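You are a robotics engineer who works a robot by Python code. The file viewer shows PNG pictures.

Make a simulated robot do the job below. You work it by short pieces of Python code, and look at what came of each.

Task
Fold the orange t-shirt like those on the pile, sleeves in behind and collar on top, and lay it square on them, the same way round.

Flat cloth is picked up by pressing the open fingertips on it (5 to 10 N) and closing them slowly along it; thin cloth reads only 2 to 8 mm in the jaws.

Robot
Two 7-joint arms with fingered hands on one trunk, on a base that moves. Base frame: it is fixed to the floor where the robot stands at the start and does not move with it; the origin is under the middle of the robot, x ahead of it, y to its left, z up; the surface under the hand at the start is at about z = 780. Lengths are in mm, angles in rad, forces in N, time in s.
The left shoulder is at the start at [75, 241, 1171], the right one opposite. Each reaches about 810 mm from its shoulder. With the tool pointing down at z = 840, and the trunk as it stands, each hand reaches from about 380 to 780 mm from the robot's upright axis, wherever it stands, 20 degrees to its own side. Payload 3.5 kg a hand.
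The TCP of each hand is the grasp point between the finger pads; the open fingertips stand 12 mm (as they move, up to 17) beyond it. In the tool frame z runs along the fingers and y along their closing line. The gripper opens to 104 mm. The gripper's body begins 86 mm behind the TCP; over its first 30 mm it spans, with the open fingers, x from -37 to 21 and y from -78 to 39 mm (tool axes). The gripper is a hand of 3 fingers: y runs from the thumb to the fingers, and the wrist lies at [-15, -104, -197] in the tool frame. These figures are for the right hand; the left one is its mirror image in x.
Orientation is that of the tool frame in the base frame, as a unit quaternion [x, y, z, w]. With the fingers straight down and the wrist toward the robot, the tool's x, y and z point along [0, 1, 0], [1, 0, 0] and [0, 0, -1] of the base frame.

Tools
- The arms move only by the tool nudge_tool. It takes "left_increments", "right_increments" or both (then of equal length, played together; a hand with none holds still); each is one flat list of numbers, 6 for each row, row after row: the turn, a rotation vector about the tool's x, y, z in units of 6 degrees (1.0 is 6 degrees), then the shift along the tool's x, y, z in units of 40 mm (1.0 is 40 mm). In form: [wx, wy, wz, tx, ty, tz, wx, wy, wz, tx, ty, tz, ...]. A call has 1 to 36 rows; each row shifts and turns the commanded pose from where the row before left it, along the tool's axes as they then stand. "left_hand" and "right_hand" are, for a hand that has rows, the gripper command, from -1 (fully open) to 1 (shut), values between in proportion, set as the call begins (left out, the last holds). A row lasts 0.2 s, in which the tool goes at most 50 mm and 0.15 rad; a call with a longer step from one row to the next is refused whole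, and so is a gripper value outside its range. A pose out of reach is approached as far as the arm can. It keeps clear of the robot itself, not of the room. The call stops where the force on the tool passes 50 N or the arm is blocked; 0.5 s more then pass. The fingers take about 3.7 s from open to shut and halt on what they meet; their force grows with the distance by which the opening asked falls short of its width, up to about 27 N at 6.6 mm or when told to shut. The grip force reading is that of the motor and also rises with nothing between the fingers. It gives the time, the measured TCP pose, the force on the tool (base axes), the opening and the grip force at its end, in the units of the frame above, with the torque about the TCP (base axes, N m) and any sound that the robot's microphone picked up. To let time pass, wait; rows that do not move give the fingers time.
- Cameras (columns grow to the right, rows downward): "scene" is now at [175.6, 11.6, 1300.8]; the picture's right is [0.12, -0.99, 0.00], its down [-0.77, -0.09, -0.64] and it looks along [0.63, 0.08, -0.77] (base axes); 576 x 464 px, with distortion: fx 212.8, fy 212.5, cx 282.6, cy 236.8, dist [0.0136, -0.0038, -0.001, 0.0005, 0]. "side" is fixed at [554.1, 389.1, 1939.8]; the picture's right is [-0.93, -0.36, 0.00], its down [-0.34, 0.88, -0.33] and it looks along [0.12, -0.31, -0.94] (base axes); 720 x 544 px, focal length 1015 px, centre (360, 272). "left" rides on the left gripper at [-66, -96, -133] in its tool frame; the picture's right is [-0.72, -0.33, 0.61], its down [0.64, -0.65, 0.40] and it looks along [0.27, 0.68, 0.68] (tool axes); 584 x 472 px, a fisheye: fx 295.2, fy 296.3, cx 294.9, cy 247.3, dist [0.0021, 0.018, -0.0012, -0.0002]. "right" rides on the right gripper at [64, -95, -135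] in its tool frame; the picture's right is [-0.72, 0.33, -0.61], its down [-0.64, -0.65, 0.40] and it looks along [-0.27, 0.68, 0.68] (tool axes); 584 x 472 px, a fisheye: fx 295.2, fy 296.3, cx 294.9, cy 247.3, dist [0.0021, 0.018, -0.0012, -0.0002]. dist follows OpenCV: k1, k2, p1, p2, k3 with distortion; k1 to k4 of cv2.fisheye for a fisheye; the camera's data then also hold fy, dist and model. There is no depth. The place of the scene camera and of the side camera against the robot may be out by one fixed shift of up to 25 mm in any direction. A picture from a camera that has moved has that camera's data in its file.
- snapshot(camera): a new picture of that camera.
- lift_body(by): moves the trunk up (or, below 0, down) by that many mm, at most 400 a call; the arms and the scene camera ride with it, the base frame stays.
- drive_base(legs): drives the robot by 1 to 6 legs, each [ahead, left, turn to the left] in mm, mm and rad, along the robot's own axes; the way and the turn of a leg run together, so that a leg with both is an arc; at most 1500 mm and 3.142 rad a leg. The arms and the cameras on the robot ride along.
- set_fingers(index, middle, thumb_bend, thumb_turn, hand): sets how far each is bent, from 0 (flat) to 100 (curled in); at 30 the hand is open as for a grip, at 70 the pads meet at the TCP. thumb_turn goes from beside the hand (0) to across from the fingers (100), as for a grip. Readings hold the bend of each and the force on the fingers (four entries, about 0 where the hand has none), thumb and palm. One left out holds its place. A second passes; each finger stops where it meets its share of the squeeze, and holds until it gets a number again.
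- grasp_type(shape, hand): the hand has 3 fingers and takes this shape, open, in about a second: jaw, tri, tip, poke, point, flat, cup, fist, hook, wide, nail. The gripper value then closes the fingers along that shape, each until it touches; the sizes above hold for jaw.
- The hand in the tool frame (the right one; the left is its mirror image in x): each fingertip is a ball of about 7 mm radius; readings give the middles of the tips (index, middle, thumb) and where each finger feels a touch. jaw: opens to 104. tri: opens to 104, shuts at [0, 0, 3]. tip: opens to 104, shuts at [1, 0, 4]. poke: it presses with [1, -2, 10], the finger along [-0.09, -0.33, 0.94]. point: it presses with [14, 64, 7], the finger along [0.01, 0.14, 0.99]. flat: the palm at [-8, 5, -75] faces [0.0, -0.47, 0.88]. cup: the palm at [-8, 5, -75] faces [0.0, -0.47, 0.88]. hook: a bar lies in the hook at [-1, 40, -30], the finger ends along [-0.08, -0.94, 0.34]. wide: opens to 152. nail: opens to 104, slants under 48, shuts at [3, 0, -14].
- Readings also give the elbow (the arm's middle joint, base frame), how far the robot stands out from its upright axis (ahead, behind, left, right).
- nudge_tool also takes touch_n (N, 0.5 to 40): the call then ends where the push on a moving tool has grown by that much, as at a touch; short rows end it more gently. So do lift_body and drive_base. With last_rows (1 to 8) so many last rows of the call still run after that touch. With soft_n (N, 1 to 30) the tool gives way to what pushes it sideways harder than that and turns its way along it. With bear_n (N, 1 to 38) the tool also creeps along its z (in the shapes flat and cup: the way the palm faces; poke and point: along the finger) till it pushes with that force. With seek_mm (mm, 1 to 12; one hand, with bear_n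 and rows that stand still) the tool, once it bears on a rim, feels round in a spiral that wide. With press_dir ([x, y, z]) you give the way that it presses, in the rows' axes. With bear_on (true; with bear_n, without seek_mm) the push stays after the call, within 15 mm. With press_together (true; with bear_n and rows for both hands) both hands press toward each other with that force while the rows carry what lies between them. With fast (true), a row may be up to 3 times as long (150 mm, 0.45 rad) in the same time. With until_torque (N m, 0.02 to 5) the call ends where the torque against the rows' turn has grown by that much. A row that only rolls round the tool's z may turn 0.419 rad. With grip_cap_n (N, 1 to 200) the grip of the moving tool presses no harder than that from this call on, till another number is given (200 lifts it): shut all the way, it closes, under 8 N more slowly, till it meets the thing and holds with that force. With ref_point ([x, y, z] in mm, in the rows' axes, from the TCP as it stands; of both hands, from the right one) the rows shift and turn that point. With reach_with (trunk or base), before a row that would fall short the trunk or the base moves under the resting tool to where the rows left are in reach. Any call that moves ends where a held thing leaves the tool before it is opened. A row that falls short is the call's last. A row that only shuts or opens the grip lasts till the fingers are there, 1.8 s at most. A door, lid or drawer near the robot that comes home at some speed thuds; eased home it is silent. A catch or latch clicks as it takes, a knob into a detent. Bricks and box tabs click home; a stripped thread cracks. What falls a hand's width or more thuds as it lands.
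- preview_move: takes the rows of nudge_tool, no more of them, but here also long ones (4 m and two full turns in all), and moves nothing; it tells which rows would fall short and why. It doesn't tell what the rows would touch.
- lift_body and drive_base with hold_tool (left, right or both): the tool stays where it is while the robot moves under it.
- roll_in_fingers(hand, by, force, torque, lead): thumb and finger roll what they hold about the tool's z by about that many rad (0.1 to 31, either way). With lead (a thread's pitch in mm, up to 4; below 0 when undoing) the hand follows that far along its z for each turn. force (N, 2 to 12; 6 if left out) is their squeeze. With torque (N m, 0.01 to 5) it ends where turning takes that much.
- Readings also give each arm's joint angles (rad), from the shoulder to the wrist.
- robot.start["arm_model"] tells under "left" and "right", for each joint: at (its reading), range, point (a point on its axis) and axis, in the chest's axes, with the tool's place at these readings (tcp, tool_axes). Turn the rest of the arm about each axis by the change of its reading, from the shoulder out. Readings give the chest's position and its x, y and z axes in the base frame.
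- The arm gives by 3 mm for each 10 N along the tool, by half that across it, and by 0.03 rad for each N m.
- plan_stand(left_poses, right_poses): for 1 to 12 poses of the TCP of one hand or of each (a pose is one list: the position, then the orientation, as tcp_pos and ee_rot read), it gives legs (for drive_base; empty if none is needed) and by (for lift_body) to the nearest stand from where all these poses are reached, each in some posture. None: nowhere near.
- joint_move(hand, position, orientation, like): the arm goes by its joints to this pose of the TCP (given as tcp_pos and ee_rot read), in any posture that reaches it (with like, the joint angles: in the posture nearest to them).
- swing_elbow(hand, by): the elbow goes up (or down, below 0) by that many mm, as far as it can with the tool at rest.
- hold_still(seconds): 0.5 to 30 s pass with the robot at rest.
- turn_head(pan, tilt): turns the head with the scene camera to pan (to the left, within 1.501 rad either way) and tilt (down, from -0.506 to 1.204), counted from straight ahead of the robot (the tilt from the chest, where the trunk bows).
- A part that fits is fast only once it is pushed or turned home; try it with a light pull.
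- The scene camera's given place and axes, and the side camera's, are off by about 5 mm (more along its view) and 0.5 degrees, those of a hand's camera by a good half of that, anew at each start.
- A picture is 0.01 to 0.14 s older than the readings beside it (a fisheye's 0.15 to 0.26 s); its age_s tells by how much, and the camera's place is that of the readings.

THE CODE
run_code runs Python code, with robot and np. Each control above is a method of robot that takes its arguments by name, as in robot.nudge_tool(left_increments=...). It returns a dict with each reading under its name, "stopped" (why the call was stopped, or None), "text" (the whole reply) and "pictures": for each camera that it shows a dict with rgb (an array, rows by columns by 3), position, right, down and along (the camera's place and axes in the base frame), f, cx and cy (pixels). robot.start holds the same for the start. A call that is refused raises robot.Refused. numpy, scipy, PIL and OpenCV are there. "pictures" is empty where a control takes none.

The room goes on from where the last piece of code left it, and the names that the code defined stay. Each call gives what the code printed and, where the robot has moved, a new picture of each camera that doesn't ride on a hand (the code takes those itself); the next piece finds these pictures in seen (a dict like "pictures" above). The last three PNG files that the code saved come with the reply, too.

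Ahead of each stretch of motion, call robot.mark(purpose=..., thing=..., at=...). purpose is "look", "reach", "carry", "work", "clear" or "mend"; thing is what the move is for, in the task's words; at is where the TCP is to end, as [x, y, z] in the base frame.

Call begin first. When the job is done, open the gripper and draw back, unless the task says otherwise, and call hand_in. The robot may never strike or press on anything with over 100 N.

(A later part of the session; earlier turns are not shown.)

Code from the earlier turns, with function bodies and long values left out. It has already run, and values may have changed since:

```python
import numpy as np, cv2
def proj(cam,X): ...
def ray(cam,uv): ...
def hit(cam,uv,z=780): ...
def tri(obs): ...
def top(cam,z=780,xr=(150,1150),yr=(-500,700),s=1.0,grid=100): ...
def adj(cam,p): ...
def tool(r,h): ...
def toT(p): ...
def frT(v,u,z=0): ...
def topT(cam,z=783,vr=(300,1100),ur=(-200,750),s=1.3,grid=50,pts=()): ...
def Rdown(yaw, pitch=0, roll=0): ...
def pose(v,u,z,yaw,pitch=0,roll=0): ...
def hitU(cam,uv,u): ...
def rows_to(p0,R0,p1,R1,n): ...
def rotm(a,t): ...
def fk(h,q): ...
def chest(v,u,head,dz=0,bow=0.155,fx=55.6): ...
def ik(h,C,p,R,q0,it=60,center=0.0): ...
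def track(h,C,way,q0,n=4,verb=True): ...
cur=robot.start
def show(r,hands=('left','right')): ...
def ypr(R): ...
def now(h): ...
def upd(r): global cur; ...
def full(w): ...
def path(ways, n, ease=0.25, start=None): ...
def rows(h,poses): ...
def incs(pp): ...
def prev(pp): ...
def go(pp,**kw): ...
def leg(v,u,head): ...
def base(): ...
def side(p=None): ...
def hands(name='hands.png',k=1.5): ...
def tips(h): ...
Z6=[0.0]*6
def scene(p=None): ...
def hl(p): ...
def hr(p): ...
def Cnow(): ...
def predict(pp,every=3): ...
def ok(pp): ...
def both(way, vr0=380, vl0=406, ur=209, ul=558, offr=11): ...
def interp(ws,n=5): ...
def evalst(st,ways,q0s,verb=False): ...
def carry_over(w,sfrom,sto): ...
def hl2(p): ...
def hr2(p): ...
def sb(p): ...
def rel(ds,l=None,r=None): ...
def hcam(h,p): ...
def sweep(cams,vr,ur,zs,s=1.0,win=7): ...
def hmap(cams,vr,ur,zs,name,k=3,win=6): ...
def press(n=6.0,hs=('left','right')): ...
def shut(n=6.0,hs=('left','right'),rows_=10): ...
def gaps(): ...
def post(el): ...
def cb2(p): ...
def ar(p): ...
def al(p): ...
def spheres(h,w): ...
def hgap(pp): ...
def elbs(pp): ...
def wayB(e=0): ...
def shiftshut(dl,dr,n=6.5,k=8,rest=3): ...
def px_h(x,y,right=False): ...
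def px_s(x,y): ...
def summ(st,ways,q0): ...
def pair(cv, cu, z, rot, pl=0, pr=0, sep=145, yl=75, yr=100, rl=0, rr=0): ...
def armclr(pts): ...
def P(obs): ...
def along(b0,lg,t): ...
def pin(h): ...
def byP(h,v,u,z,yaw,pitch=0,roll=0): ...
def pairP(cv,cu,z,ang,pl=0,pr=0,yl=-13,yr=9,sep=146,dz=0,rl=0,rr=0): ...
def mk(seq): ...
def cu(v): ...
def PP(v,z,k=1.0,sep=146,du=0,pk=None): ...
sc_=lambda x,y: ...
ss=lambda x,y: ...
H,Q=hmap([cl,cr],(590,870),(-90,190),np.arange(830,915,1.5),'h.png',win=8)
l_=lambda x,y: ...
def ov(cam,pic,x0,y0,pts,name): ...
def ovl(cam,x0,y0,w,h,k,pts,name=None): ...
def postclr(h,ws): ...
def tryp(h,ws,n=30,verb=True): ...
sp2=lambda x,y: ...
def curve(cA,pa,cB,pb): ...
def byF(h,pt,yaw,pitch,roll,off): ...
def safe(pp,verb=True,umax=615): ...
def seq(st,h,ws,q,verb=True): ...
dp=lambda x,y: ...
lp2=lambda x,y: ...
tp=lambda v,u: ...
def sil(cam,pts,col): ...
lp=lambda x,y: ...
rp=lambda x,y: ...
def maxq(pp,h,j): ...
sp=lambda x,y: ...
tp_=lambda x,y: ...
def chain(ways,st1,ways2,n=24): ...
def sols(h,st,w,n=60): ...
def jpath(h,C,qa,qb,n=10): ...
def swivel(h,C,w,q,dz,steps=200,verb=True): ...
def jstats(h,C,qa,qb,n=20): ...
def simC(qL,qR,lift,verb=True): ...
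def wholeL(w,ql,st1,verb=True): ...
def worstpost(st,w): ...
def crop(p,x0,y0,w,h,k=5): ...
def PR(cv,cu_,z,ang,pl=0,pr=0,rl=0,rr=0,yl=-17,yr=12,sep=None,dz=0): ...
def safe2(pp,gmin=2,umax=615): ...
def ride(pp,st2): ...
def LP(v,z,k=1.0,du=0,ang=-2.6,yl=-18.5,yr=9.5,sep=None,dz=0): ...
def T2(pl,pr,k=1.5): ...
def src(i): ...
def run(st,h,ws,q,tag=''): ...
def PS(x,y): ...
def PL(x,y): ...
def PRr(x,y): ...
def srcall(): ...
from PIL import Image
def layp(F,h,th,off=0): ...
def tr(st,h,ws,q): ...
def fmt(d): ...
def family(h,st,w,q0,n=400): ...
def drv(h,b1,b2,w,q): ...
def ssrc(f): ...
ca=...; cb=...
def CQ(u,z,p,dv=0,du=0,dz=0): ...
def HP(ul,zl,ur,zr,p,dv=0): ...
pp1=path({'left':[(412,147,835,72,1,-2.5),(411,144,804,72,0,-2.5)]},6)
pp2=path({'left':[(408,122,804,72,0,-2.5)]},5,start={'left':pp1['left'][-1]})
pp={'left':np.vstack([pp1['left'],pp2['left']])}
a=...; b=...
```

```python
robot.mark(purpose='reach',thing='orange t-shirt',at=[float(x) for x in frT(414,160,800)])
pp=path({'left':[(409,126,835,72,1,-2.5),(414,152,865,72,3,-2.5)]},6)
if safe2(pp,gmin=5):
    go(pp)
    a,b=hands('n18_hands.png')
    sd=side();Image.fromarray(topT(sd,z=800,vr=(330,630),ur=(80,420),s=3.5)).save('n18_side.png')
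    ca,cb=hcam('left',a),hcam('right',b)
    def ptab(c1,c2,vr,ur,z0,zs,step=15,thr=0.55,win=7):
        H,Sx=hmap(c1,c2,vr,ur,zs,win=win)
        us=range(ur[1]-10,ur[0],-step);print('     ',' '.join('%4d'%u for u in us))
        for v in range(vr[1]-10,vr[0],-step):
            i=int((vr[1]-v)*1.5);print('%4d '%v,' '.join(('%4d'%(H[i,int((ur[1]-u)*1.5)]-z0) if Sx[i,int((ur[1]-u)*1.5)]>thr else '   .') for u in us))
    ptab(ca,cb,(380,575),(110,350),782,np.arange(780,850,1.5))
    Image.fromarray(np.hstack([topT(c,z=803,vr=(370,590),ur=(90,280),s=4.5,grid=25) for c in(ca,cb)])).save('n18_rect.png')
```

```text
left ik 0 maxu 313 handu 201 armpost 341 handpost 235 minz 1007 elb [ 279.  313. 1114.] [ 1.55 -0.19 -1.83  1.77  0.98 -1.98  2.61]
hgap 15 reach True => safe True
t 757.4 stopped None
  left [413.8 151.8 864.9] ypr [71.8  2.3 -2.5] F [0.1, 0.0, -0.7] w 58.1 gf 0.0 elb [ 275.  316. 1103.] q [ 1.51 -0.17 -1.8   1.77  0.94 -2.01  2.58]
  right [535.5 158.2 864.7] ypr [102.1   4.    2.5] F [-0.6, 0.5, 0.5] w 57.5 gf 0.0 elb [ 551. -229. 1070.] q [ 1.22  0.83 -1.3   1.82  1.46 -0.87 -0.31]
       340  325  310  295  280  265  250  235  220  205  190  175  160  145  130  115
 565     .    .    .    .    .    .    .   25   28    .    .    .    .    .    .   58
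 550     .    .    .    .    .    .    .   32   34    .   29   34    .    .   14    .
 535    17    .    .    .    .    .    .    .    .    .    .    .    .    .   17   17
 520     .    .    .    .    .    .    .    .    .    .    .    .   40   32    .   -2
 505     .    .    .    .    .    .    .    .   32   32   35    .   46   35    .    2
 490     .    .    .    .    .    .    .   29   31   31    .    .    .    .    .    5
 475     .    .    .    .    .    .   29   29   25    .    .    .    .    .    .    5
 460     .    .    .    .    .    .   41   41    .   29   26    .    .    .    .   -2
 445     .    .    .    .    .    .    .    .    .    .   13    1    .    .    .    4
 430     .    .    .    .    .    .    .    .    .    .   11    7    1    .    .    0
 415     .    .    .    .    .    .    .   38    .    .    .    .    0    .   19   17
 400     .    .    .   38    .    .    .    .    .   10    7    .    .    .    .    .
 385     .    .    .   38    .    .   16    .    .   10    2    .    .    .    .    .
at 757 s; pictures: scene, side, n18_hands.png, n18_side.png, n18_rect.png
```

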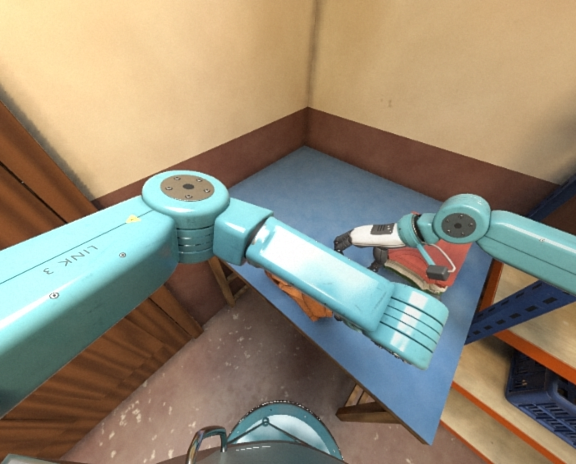

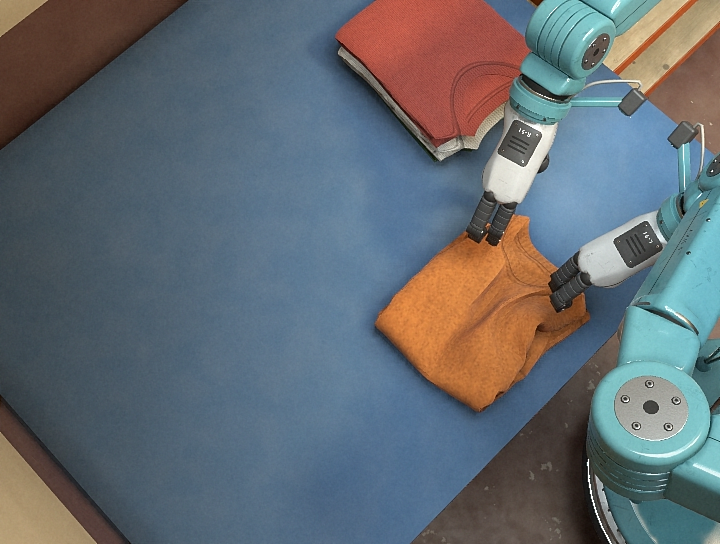

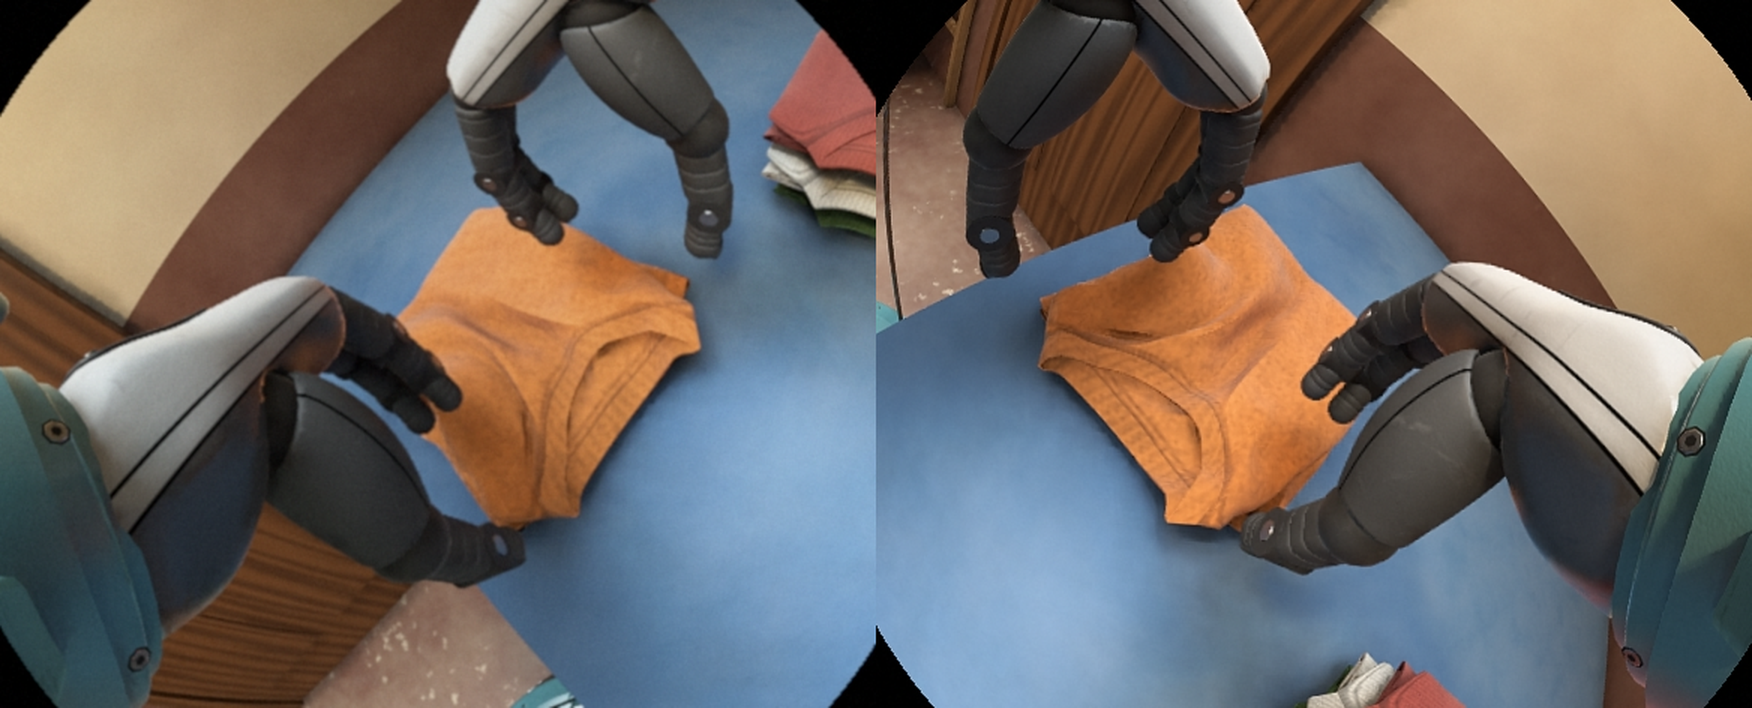

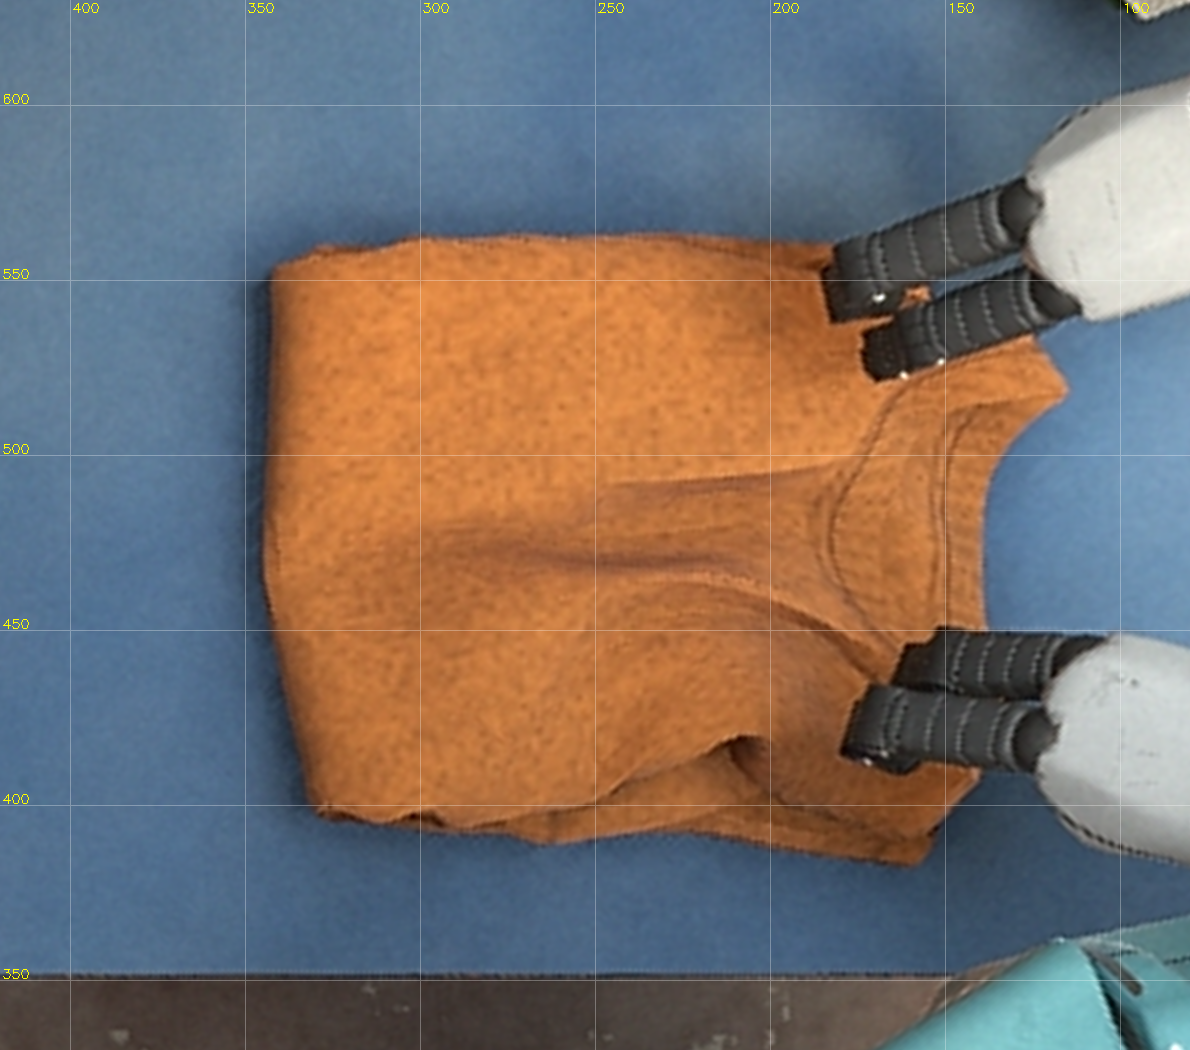

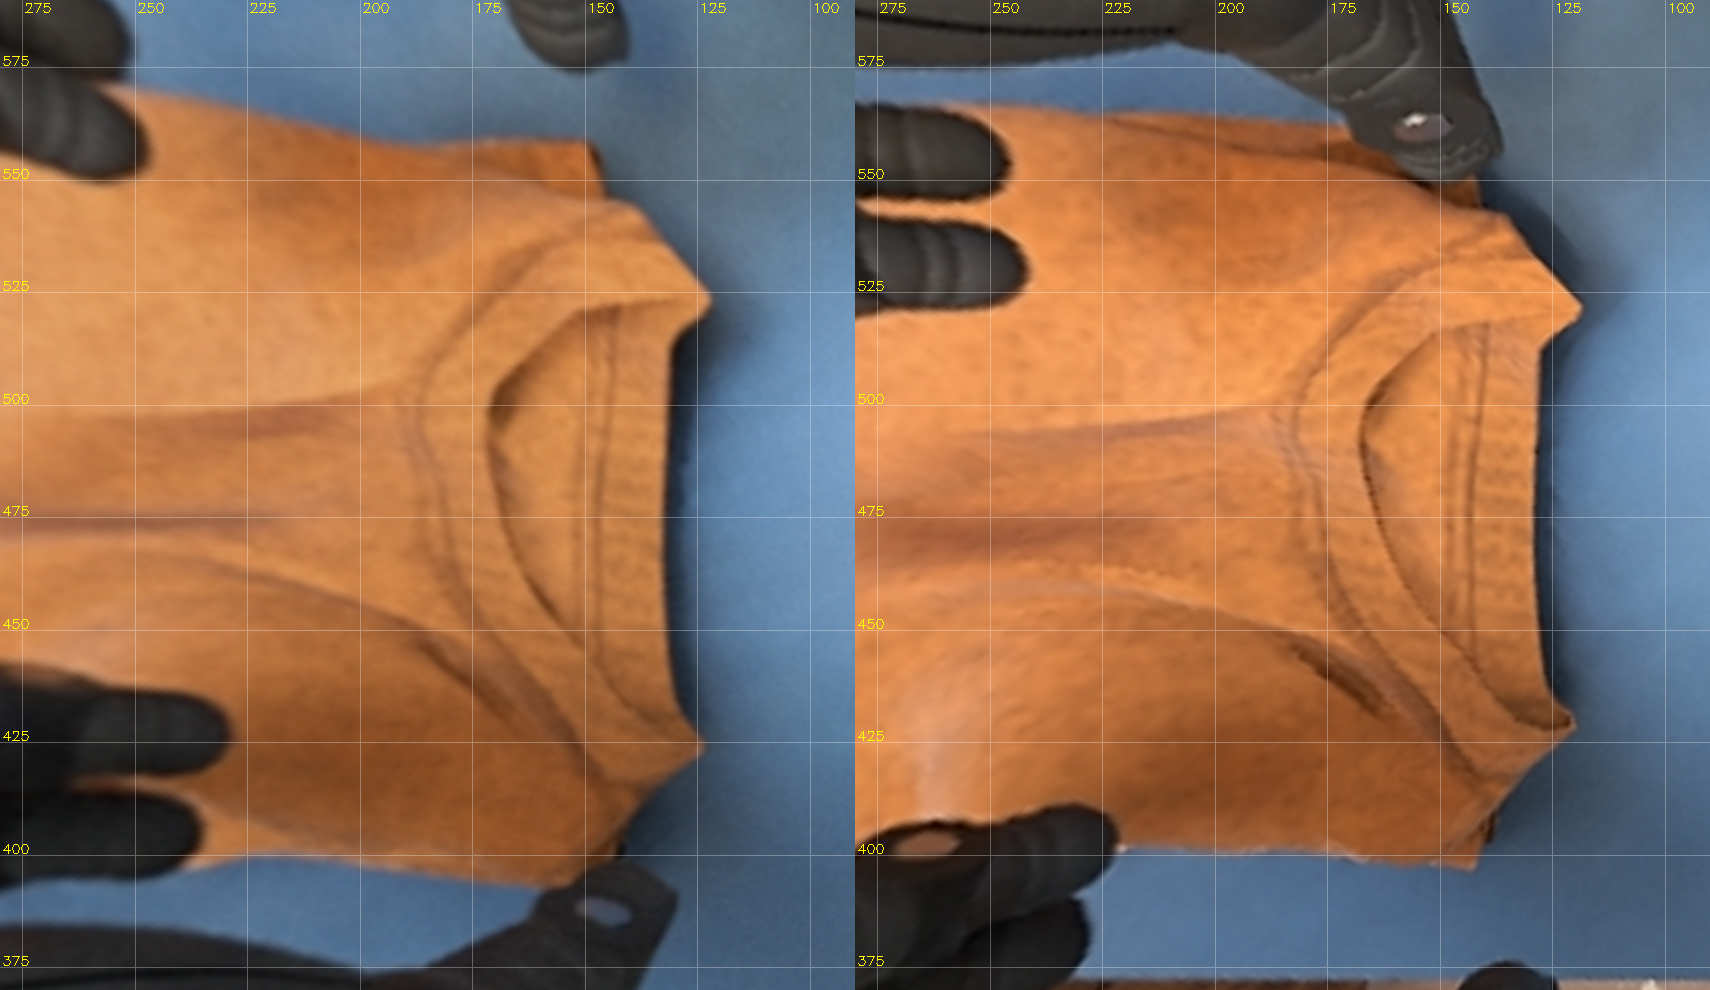

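```python
def pairc(cv,cu_,z,ang,p=9,sep=114,yl=-18,yr=11,rl=-3,rr=3,pl=None): return PR(cv,cu_,z,ang,p if pl is None else pl,p,rl,rr,yl,yr,sep)
for p_,rl in[(9,-3),(9,-4)]:
    w=pairc(474.5,190,800,90,p_,rl=rl,rr=-rl);print(w,hgap({'left':[w[0]],'right':[w[1]]}))
b0=tuple(base());st2=(180,235,-12)
qL=np.array(cur['left_joint angles']);qR=np.array(cur['right_joint angles'])
for e_ in [(480,300,1035,66),(490,280,1035,62),(470,300,1035,70),(490,300,1035,58)]:
    W=[(now('left'),now('right')),pairc(474.5,190,800,90),pairc(474.5,205,870,90),pairc(475,250,960,86),pairc(*e_)]
    o=carry_over(list(e_),b0,st2);print(e_,'->',o.round(0))
    W2=[tuple(carry_over(w,b0,st2) for w in W[-1]),pairc(760,cu(760)+10,1035,2),pairc(875,cu(875),1025,-2.6),pairc(860,cu(860),995,-2.6),pairc(790,cu(790),965,-2.6),pairc(725,cu(725),910,-2.6,14),pairc(690,cu(690),868,-2.6,18)]
    for h,i,q0 in(('left',0,qL),('right',1,qR)):
        d=tr(b0,h,[w[i] for w in W],q0);lg=leg(*st2);mn=1e9;mu=0
        for t in np.linspace(0.01,1,15):
            cp,cR=chest(*along(b0,lg,t));P_=fk(h,d['q'])[2]@cR.T+cp;mn=min(mn,armclr(P_));mu=max(mu,toT(P_[3])[1])
        d2=tr(st2,h,[w[i] for w in W2],d['q']);print('  ',h[0],fmt(d),'| ride p%.0f u%.0f |'%(mn,mu),fmt(d2))
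    pp=path(mk(W2[1:]),20,start={'left':W2[0][0],'right':W2[0][1]});print('   hgap',hgap(pp),'handpost',postclr('right',pp['right']))
```

```text
(array([417.5, 190. , 800. ,  72. ,   9. ,  -3. ]), array([531.5, 190. , 800. , 101. ,   9. ,   3. ])) 14.360883087568645
(array([417.5, 190. , 800. ,  72. ,   9. ,  -4. ]), array([531.5, 190. , 800. , 101. ,   9. ,   4. ])) 19.409314405697707
(480, 300, 1035, 66) -> [ 693.  157. 1035.   19.    0.    0.]
   l e  0 u466 p349 q2 0.47 q4 1.7-2.2 m0.03 ah275 q6 1.66 | ride p385 u534 | e  0 u507 p301 q2 0.47 q4 1.0-2.2 m0.35 ah353 q6 0.94
   r e  0 u-126 p 82 q2 0.83 q4 1.6-1.8 m0.69 ah460 q6 0.68 | ride p84 u0 | e  0 u-141 p 41 q2 0.85 q4 0.9-2.0 m0.52 ah406 q6 0.86
   hgap 13.743667691031824 handpost 22.069541994964965
(490, 280, 1035, 62) -> [ 686.  136. 1035.   15.    0.    0.]
   l e  0 u460 p349 q2 0.43 q4 1.7-2.1 m0.03 ah275 q6 1.62 | ride p375 u524 | e  0 u496 p301 q2 0.43 q4 1.0-2.1 m0.38 ah353 q6 0.93
   r e  0 u-148 p 80 q2 0.83 q4 1.6-1.9 m0.64 ah452 q6 0.68 | ride p81 u0 | e  0 u-141 p 41 q2 0.85 q4 0.9-2.0 m0.52 ah406 q6 0.86
   hgap 14.014149443161422 handpost 22.09262889956571
(470, 300, 1035, 70) -> [ 687.  165. 1035.   23.    0.    0.]
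   l e  0 u462 p349 q2 0.45 q4 1.7-2.2 m0.03 ah275 q6 1.74 | ride p385 u528 | e  0 u500 p301 q2 0.45 q4 1.0-2.2 m0.27 ah342 q6 0.94
   r e  0 u-123 p 83 q2 0.83 q4 1.6-1.8 m0.69 ah460 q6 0.68 | ride p85 u0 | e  0 u-141 p 41 q2 0.85 q4 0.9-2.0 m0.52 ah406 q6 0.86
   hgap 13.314259307777021 handpost 22.08425244185915
(490, 300, 1035, 58) -> [ 700.  150. 1035.   11.    0.    0.]
   l e  0 u475 p349 q2 0.53 q4 1.7-2.1 m0.03 ah275 q6 1.51 | ride p393 u549 | e  0 u524 p301 q2 0.53 q4 1.0-2.1 m0.38 ah368 q6 0.93
   r e  0 u-129 p 82 q2 0.83 q4 1.6-1.8 m0.67 ah453 q6 0.68 | ride p83 u0 | e  0 u-141 p 41 q2 0.85 q4 0.9-2.0 m0.52 ah406 q6 0.86
   hgap 14.237126439411377 handpost 22.099087047575622
at 757 s; pictures: none, as the robot has not moved
```

```python
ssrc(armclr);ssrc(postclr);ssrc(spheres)
def lay(ro,pe=14,p0=6):
    f=lambda v,z,p,du=0,an=-2.6:pairc(v,cu(v)+du,z,an,p,rl=-3+ro,rr=3+ro)
    return [f(760,1035,p0,10,2),f(870,1025,p0),f(855,995,p0),f(790,965,p0),f(725,910,(p0+pe)/2),f(690,868,pe)]
e_=(480,300,1035,66)
W=[(now('left'),now('right')),pairc(474.5,190,800,90),pairc(474.5,205,870,90),pairc(475,250,960,86),pairc(*e_)]
q1={h:tr(b0,h,[w[i] for w in W],q0)['q'] for h,i,q0 in(('left',0,qL),('right',1,qR))}
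for st2 in [(180,235,-12),(180,280,-15),(180,300,-22),(180,260,-5),(180,320,-12)]:
  for ro in(0,-8):
    W2=[tuple(carry_over(w,b0,st2) for w in W[-1])]+lay(ro);s_=''
    for h,i in(('left',0),('right',1)):
        lg=leg(*st2);mn=1e9;mu=0
        for t in np.linspace(0.01,1,15):
            cp,cR=chest(*along(b0,lg,t));P_=fk(h,q1[h])[2]@cR.T+cp;mn=min(mn,armclr(P_));mu=max(mu,toT(P_[3])[1])
        d2=tr(st2,h,[w[i] for w in W2],q1[h]);s_+=' %s ride p%.0f u%.0f | %s'%(h[0],mn,mu,fmt(d2))
    pp=path(mk(W2[1:]),20,start={'left':W2[0][0],'right':W2[0][1]});print(st2,ro,s_,'hp %.0f'%postclr('right',pp['right']))
```

```text
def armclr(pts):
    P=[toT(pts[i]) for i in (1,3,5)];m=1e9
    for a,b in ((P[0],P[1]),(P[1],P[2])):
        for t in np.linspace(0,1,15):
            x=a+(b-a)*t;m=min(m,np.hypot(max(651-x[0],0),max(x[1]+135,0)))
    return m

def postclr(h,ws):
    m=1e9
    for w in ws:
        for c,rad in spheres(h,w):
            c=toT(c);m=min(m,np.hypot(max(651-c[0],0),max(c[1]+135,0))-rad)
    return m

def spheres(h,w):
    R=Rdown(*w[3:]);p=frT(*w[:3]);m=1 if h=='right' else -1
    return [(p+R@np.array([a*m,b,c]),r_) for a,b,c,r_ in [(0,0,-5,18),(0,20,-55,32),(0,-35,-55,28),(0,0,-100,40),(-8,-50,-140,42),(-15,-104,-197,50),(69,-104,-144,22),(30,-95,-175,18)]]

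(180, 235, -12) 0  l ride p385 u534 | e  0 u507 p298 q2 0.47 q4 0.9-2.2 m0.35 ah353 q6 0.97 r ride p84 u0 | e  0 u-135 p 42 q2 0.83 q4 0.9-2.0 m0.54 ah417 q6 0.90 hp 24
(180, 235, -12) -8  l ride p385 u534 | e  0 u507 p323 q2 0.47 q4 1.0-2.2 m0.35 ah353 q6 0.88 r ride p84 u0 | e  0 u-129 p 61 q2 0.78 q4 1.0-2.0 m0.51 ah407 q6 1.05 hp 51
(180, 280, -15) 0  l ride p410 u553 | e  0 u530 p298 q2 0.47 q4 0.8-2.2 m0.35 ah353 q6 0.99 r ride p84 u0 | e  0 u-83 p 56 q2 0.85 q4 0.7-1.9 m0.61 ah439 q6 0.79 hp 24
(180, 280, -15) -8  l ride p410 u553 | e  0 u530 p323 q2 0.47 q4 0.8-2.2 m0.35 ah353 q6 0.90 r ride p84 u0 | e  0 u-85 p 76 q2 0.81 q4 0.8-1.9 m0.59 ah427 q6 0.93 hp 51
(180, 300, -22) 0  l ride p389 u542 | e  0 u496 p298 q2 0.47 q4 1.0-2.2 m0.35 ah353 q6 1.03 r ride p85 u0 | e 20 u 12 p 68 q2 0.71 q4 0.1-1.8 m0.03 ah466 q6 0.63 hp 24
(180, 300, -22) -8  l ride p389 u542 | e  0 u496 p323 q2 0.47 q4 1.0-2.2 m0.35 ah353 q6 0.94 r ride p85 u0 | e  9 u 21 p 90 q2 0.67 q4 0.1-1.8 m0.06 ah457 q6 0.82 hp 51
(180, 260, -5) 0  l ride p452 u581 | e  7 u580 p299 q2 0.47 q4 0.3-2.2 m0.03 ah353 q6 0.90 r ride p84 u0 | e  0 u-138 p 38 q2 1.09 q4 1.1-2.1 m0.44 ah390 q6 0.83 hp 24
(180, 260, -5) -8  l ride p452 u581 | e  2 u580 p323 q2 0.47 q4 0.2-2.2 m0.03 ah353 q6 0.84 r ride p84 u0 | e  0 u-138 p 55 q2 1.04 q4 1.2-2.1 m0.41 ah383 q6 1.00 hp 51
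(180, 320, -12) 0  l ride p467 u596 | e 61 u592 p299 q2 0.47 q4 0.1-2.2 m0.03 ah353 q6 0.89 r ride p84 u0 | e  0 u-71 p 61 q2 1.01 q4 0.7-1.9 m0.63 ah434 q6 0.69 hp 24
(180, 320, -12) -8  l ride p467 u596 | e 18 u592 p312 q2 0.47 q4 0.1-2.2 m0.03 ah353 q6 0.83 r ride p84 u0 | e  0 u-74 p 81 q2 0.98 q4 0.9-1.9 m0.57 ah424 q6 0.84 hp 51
at 757 s; pictures: none, as the robot has not moved
```

```python
Lp=(407.5,163,801,72,8,-3);Rp=(538,162,801,101,8,3)
pp=path({'left':[(408,162,835,72,7,-3),Lp],'right':[(538,161.5,835,101,7,3),Rp]},8)
if safe2(pp,gmin=5):
    go(pp);press(7);print(np.round(tips('left')),np.round(tips('right')))
    print(cur['left_finger forces'],cur['right_finger forces'])
    a,b=hands('n19_hands.png')
    sd=side();Image.fromarray(topT(sd,z=800,vr=(330,630),ur=(80,420),s=3.5)).save('n19_side.png')
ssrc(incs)
```

```text
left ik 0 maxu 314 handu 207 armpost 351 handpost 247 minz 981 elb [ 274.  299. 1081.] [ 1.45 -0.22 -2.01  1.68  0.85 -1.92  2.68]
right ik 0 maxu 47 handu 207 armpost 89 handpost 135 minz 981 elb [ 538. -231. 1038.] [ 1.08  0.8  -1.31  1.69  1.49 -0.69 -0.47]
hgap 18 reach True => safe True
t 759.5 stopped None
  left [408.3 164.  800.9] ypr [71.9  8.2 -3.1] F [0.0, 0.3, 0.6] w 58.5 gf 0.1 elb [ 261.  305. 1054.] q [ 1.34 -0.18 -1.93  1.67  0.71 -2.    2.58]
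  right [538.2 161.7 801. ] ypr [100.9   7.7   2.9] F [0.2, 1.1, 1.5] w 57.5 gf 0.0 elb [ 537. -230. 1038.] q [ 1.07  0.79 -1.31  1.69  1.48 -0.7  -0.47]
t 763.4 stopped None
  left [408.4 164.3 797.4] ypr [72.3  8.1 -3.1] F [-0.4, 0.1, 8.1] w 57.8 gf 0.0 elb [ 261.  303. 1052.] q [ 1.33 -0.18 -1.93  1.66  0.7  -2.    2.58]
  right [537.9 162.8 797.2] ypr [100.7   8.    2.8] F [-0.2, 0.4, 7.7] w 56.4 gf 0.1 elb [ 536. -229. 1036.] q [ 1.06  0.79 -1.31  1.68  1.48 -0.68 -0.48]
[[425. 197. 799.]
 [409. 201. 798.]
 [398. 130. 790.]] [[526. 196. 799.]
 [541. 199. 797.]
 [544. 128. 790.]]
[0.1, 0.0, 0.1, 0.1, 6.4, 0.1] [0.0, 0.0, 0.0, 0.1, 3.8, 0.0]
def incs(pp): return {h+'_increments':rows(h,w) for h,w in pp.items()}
at 763 s; pictures: scene, side, n19_hands.png, n19_side.png
```

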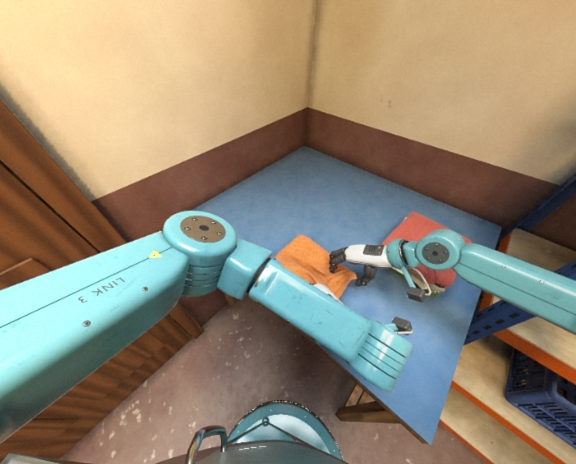

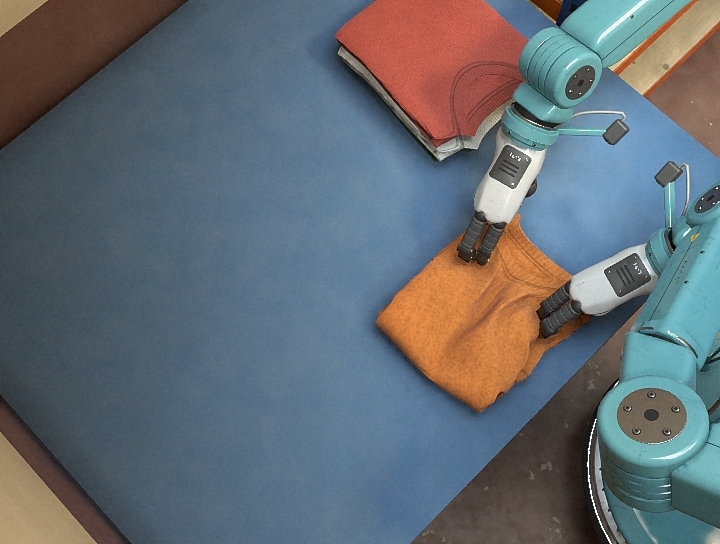

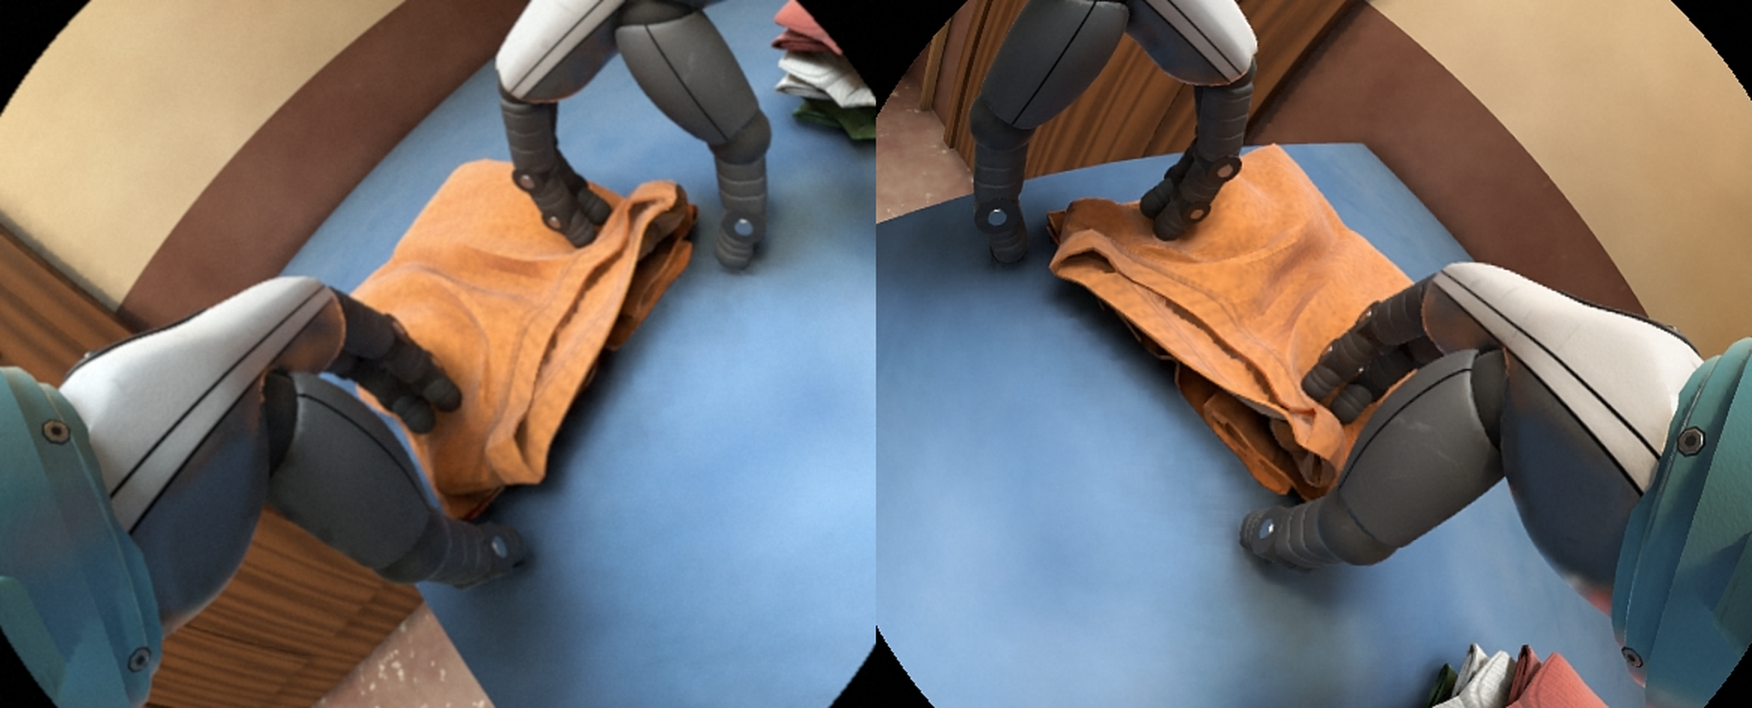

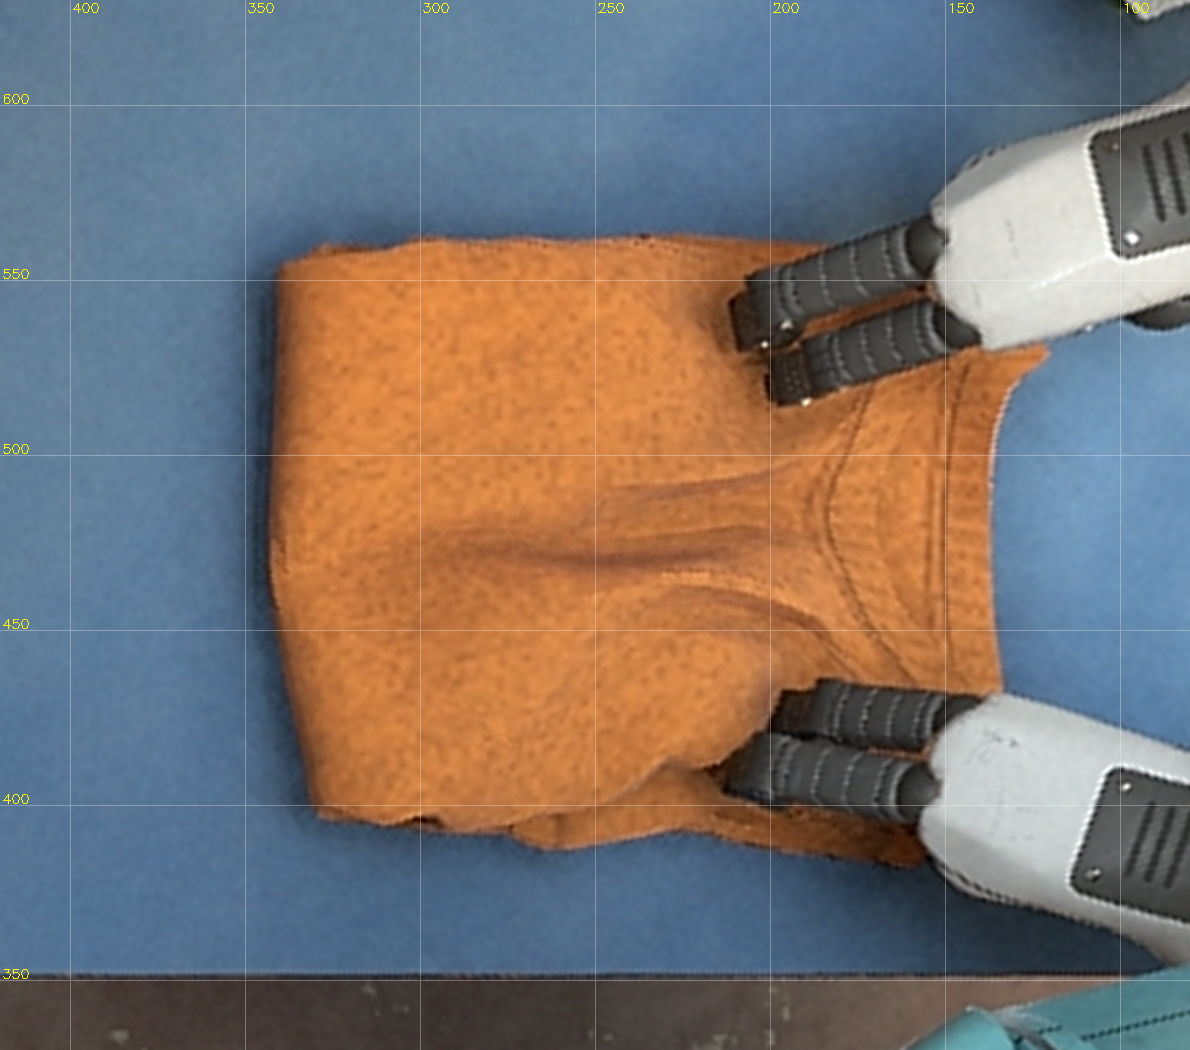

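```python
robot.mark(purpose='reach',thing='orange t-shirt',at=[float(x) for x in frT(474,190,797)])
d=2.75/40;row=[0,0,0,0,d*np.cos(np.radians(8)),d*np.sin(np.radians(8))]
print((Rdown(72,8,-3)@np.array(row[3:])*40).round(2))
inc=[float(x) for x in row*10]+Z6*3
r=upd(robot.nudge_tool(left_increments=inc,right_increments=inc,bear_n=6.5,left_hand=1,right_hand=1));show(r);gaps()
print(np.round(tips('left')),np.round(tips('right')))
a,b=hands('n20_hands.png')
sd=side();Image.fromarray(topT(sd,z=800,vr=(330,630),ur=(80,420),s=3.5)).save('n20_side.png')
```

```text
[1.88 2.01 0.  ]
t 766.5 stopped None
  left [416.7 190.9 798.8] ypr [72.4  8.6 -3.1] F [0.3, 1.4, 5.6] w 2.0 gf 26.5 elb [ 257.  322. 1058.] q [ 1.36 -0.12 -1.93  1.67  0.69 -1.96  2.55]
  right [532.1 189.2 800.1] ypr [100.9   8.1   2.8] F [-0.2, 0.9, 6.5] w 1.0 gf 27.0 elb [ 537. -206. 1031.] q [ 1.08  0.71 -1.31  1.63  1.44 -0.7  -0.43]
  left [[-6.0, -2.3, 2.4], [10.7, -2.5, 2.5], [-1.5, -20.3, 1.9]] gaps [4.6 7.6]
  right [[4.8, 6.0, 4.5], [-10.0, 4.6, 3.2], [1.8, -12.5, 3.1]] gaps [4.8 6.8]
[[422. 187. 796.]
 [406. 192. 795.]
 [412. 172. 794.]] [[526. 195. 797.]
 [541. 196. 797.]
 [532. 177. 795.]]
at 767 s; pictures: scene, side, n20_hands.png, n20_side.png
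```

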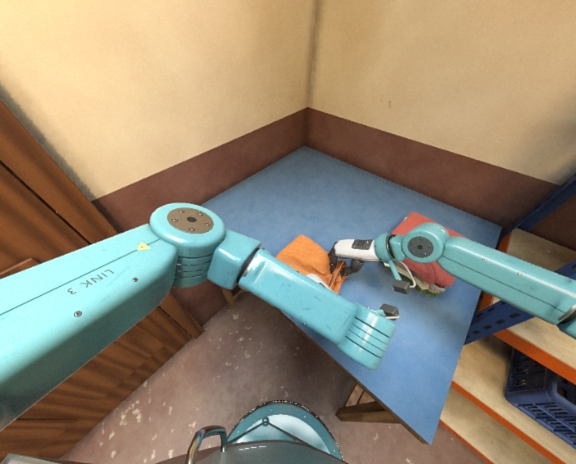

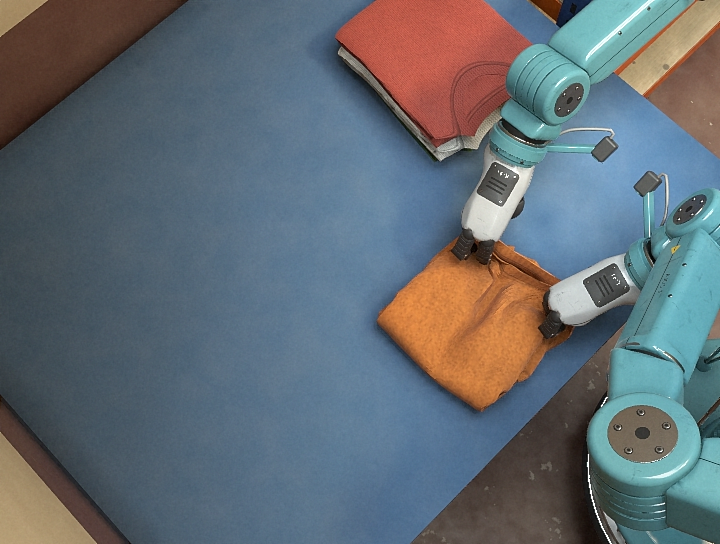

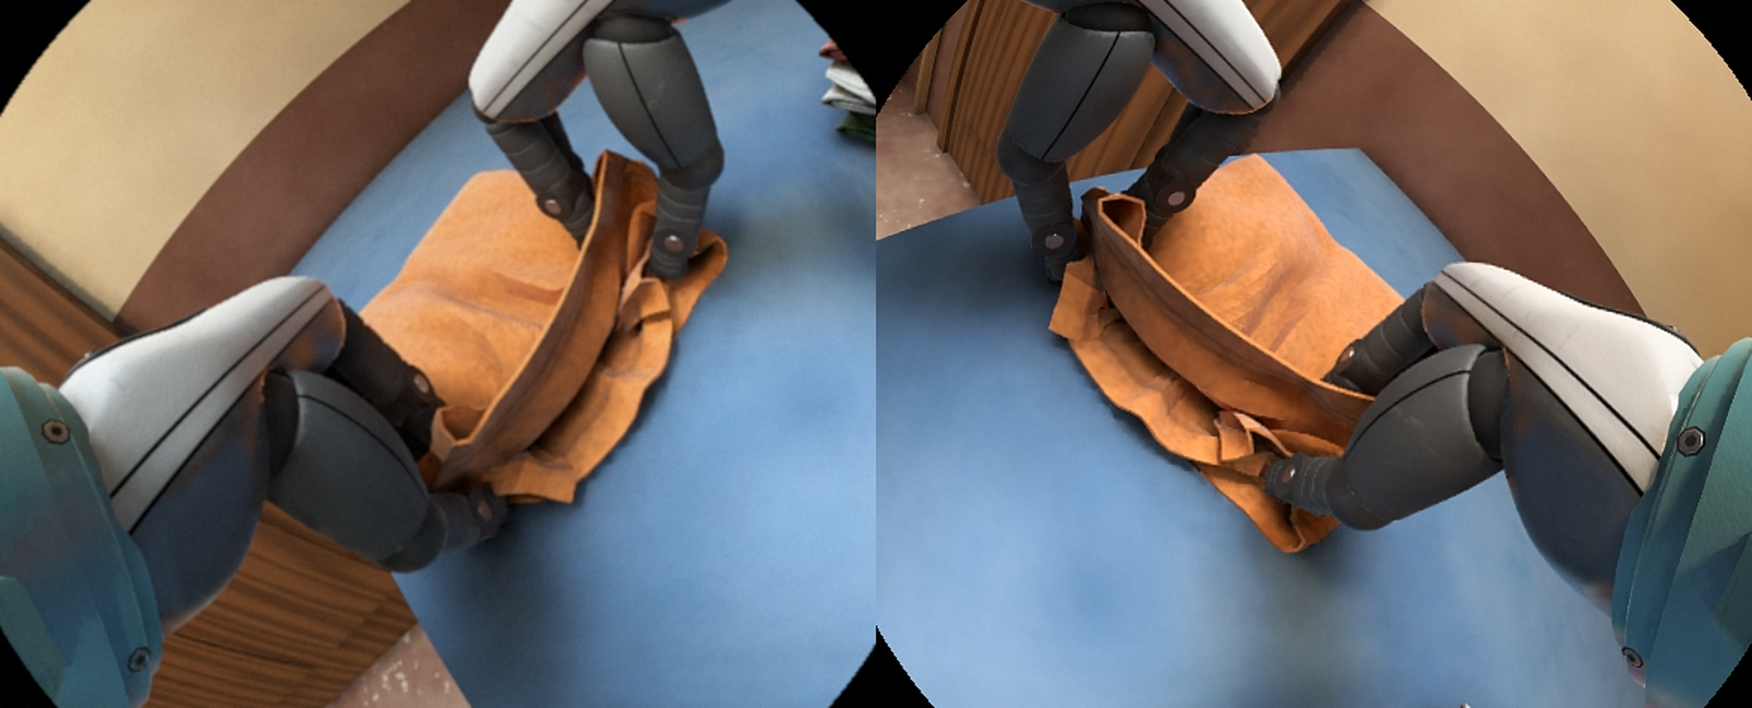

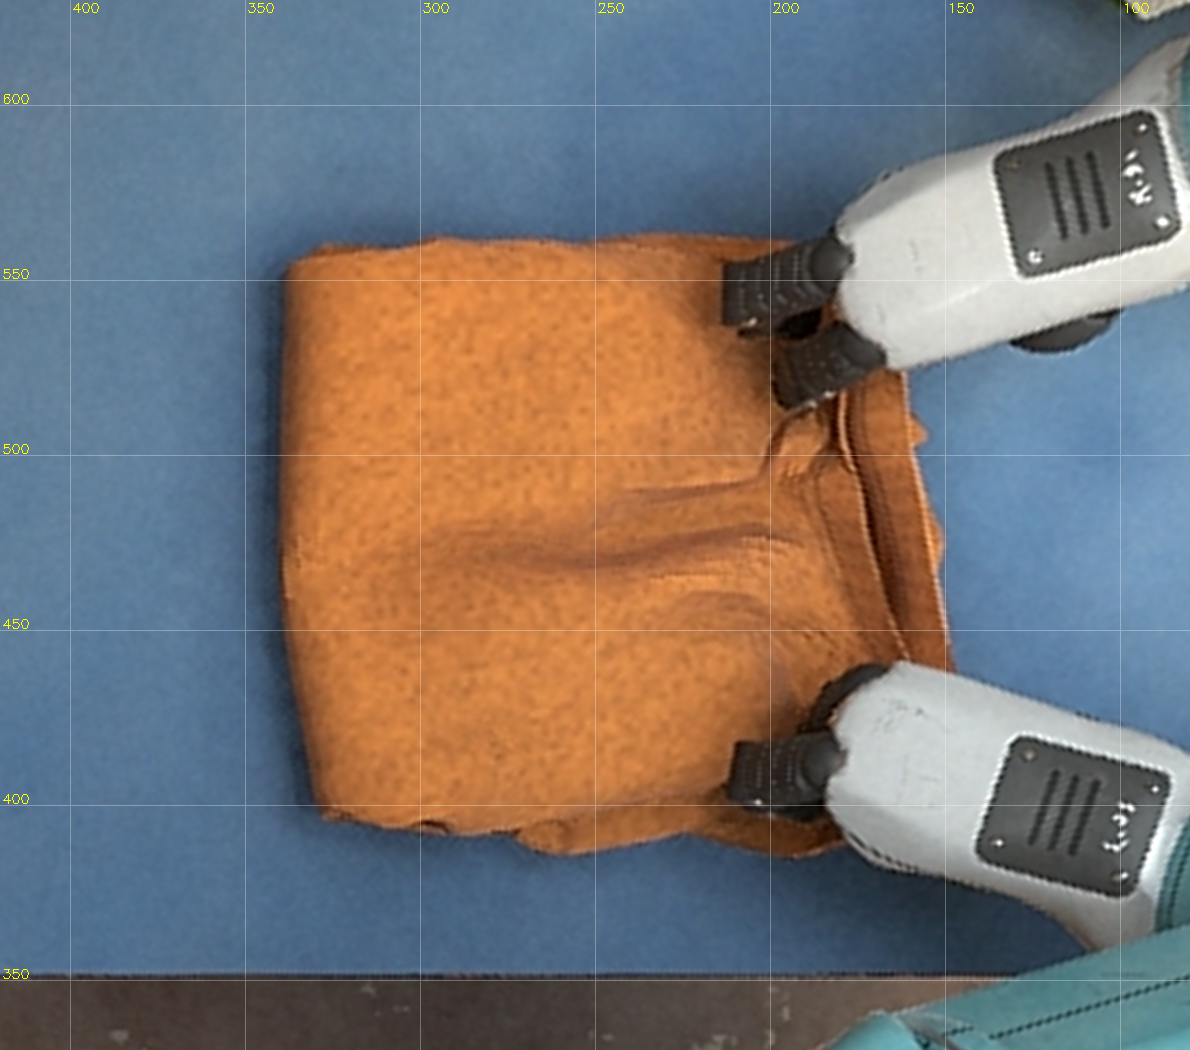

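```python
robot.mark(purpose='carry',thing='orange t-shirt',at=[float(x) for x in frT(690,47,868)])
def HQ(u,z,p=8,ul=0): return np.array([417,u+1+ul,z-0.5,72.3,p+.4,-3]),np.array([532,u-1,z+0.5,101,p,2.9])
pp=path(mk([HQ(191,818),HQ(198,848)]),7)
if safe2(pp,gmin=5):
    go(pp);gaps();a,b=hands('n21_hands.png')
    sd=side();Image.fromarray(topT(sd,z=800,vr=(330,630),ur=(80,420),s=3.5)).save('n21_side.png')
    Image.fromarray(np.hstack([crop(a,270,85,240,290,4),crop(b,90,105,240,290,4)])).save('n21_zoom.png')
```

```text
left ik 0 maxu 336 handu 243 armpost 364 handpost 263 minz 981 elb [ 266.  336. 1104.] [ 1.52 -0.1  -1.9   1.78  0.85 -1.98  2.59]
right ik 0 maxu 73 handu 241 armpost 95 handpost 163 minz 983 elb [ 546. -203. 1051.] [ 1.17  0.72 -1.28  1.71  1.44 -0.78 -0.33]
hgap 13 reach True => safe True
t 769.6 stopped None
  left [417.2 198.7 845.1] ypr [71.9  8.3 -2.9] F [0.1, 0.0, -1.1] w 0.0 gf 26.6 elb [ 263.  338. 1091.] q [ 1.48 -0.09 -1.87  1.78  0.79 -2.01  2.55]
  right [532.2 196.7 845.7] ypr [100.9   7.8   2.8] F [0.0, -0.4, -1.0] w 0.0 gf 27.0 elb [ 546. -203. 1050.] q [ 1.17  0.72 -1.29  1.7   1.43 -0.78 -0.33]
  left [[-5.6, -1.9, 2.8], [10.5, -2.5, 2.8], [-0.8, -19.3, 1.8]] gaps [4.1 6.3]
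  right [[6.1, 4.9, 5.2], [-13.1, 0.6, 2.7], [1.3, -11.5, 3.1]] gaps [3.2 4.8]
at 771 s; pictures: scene, side, n21_hands.png, n21_side.png, n21_zoom.png
```

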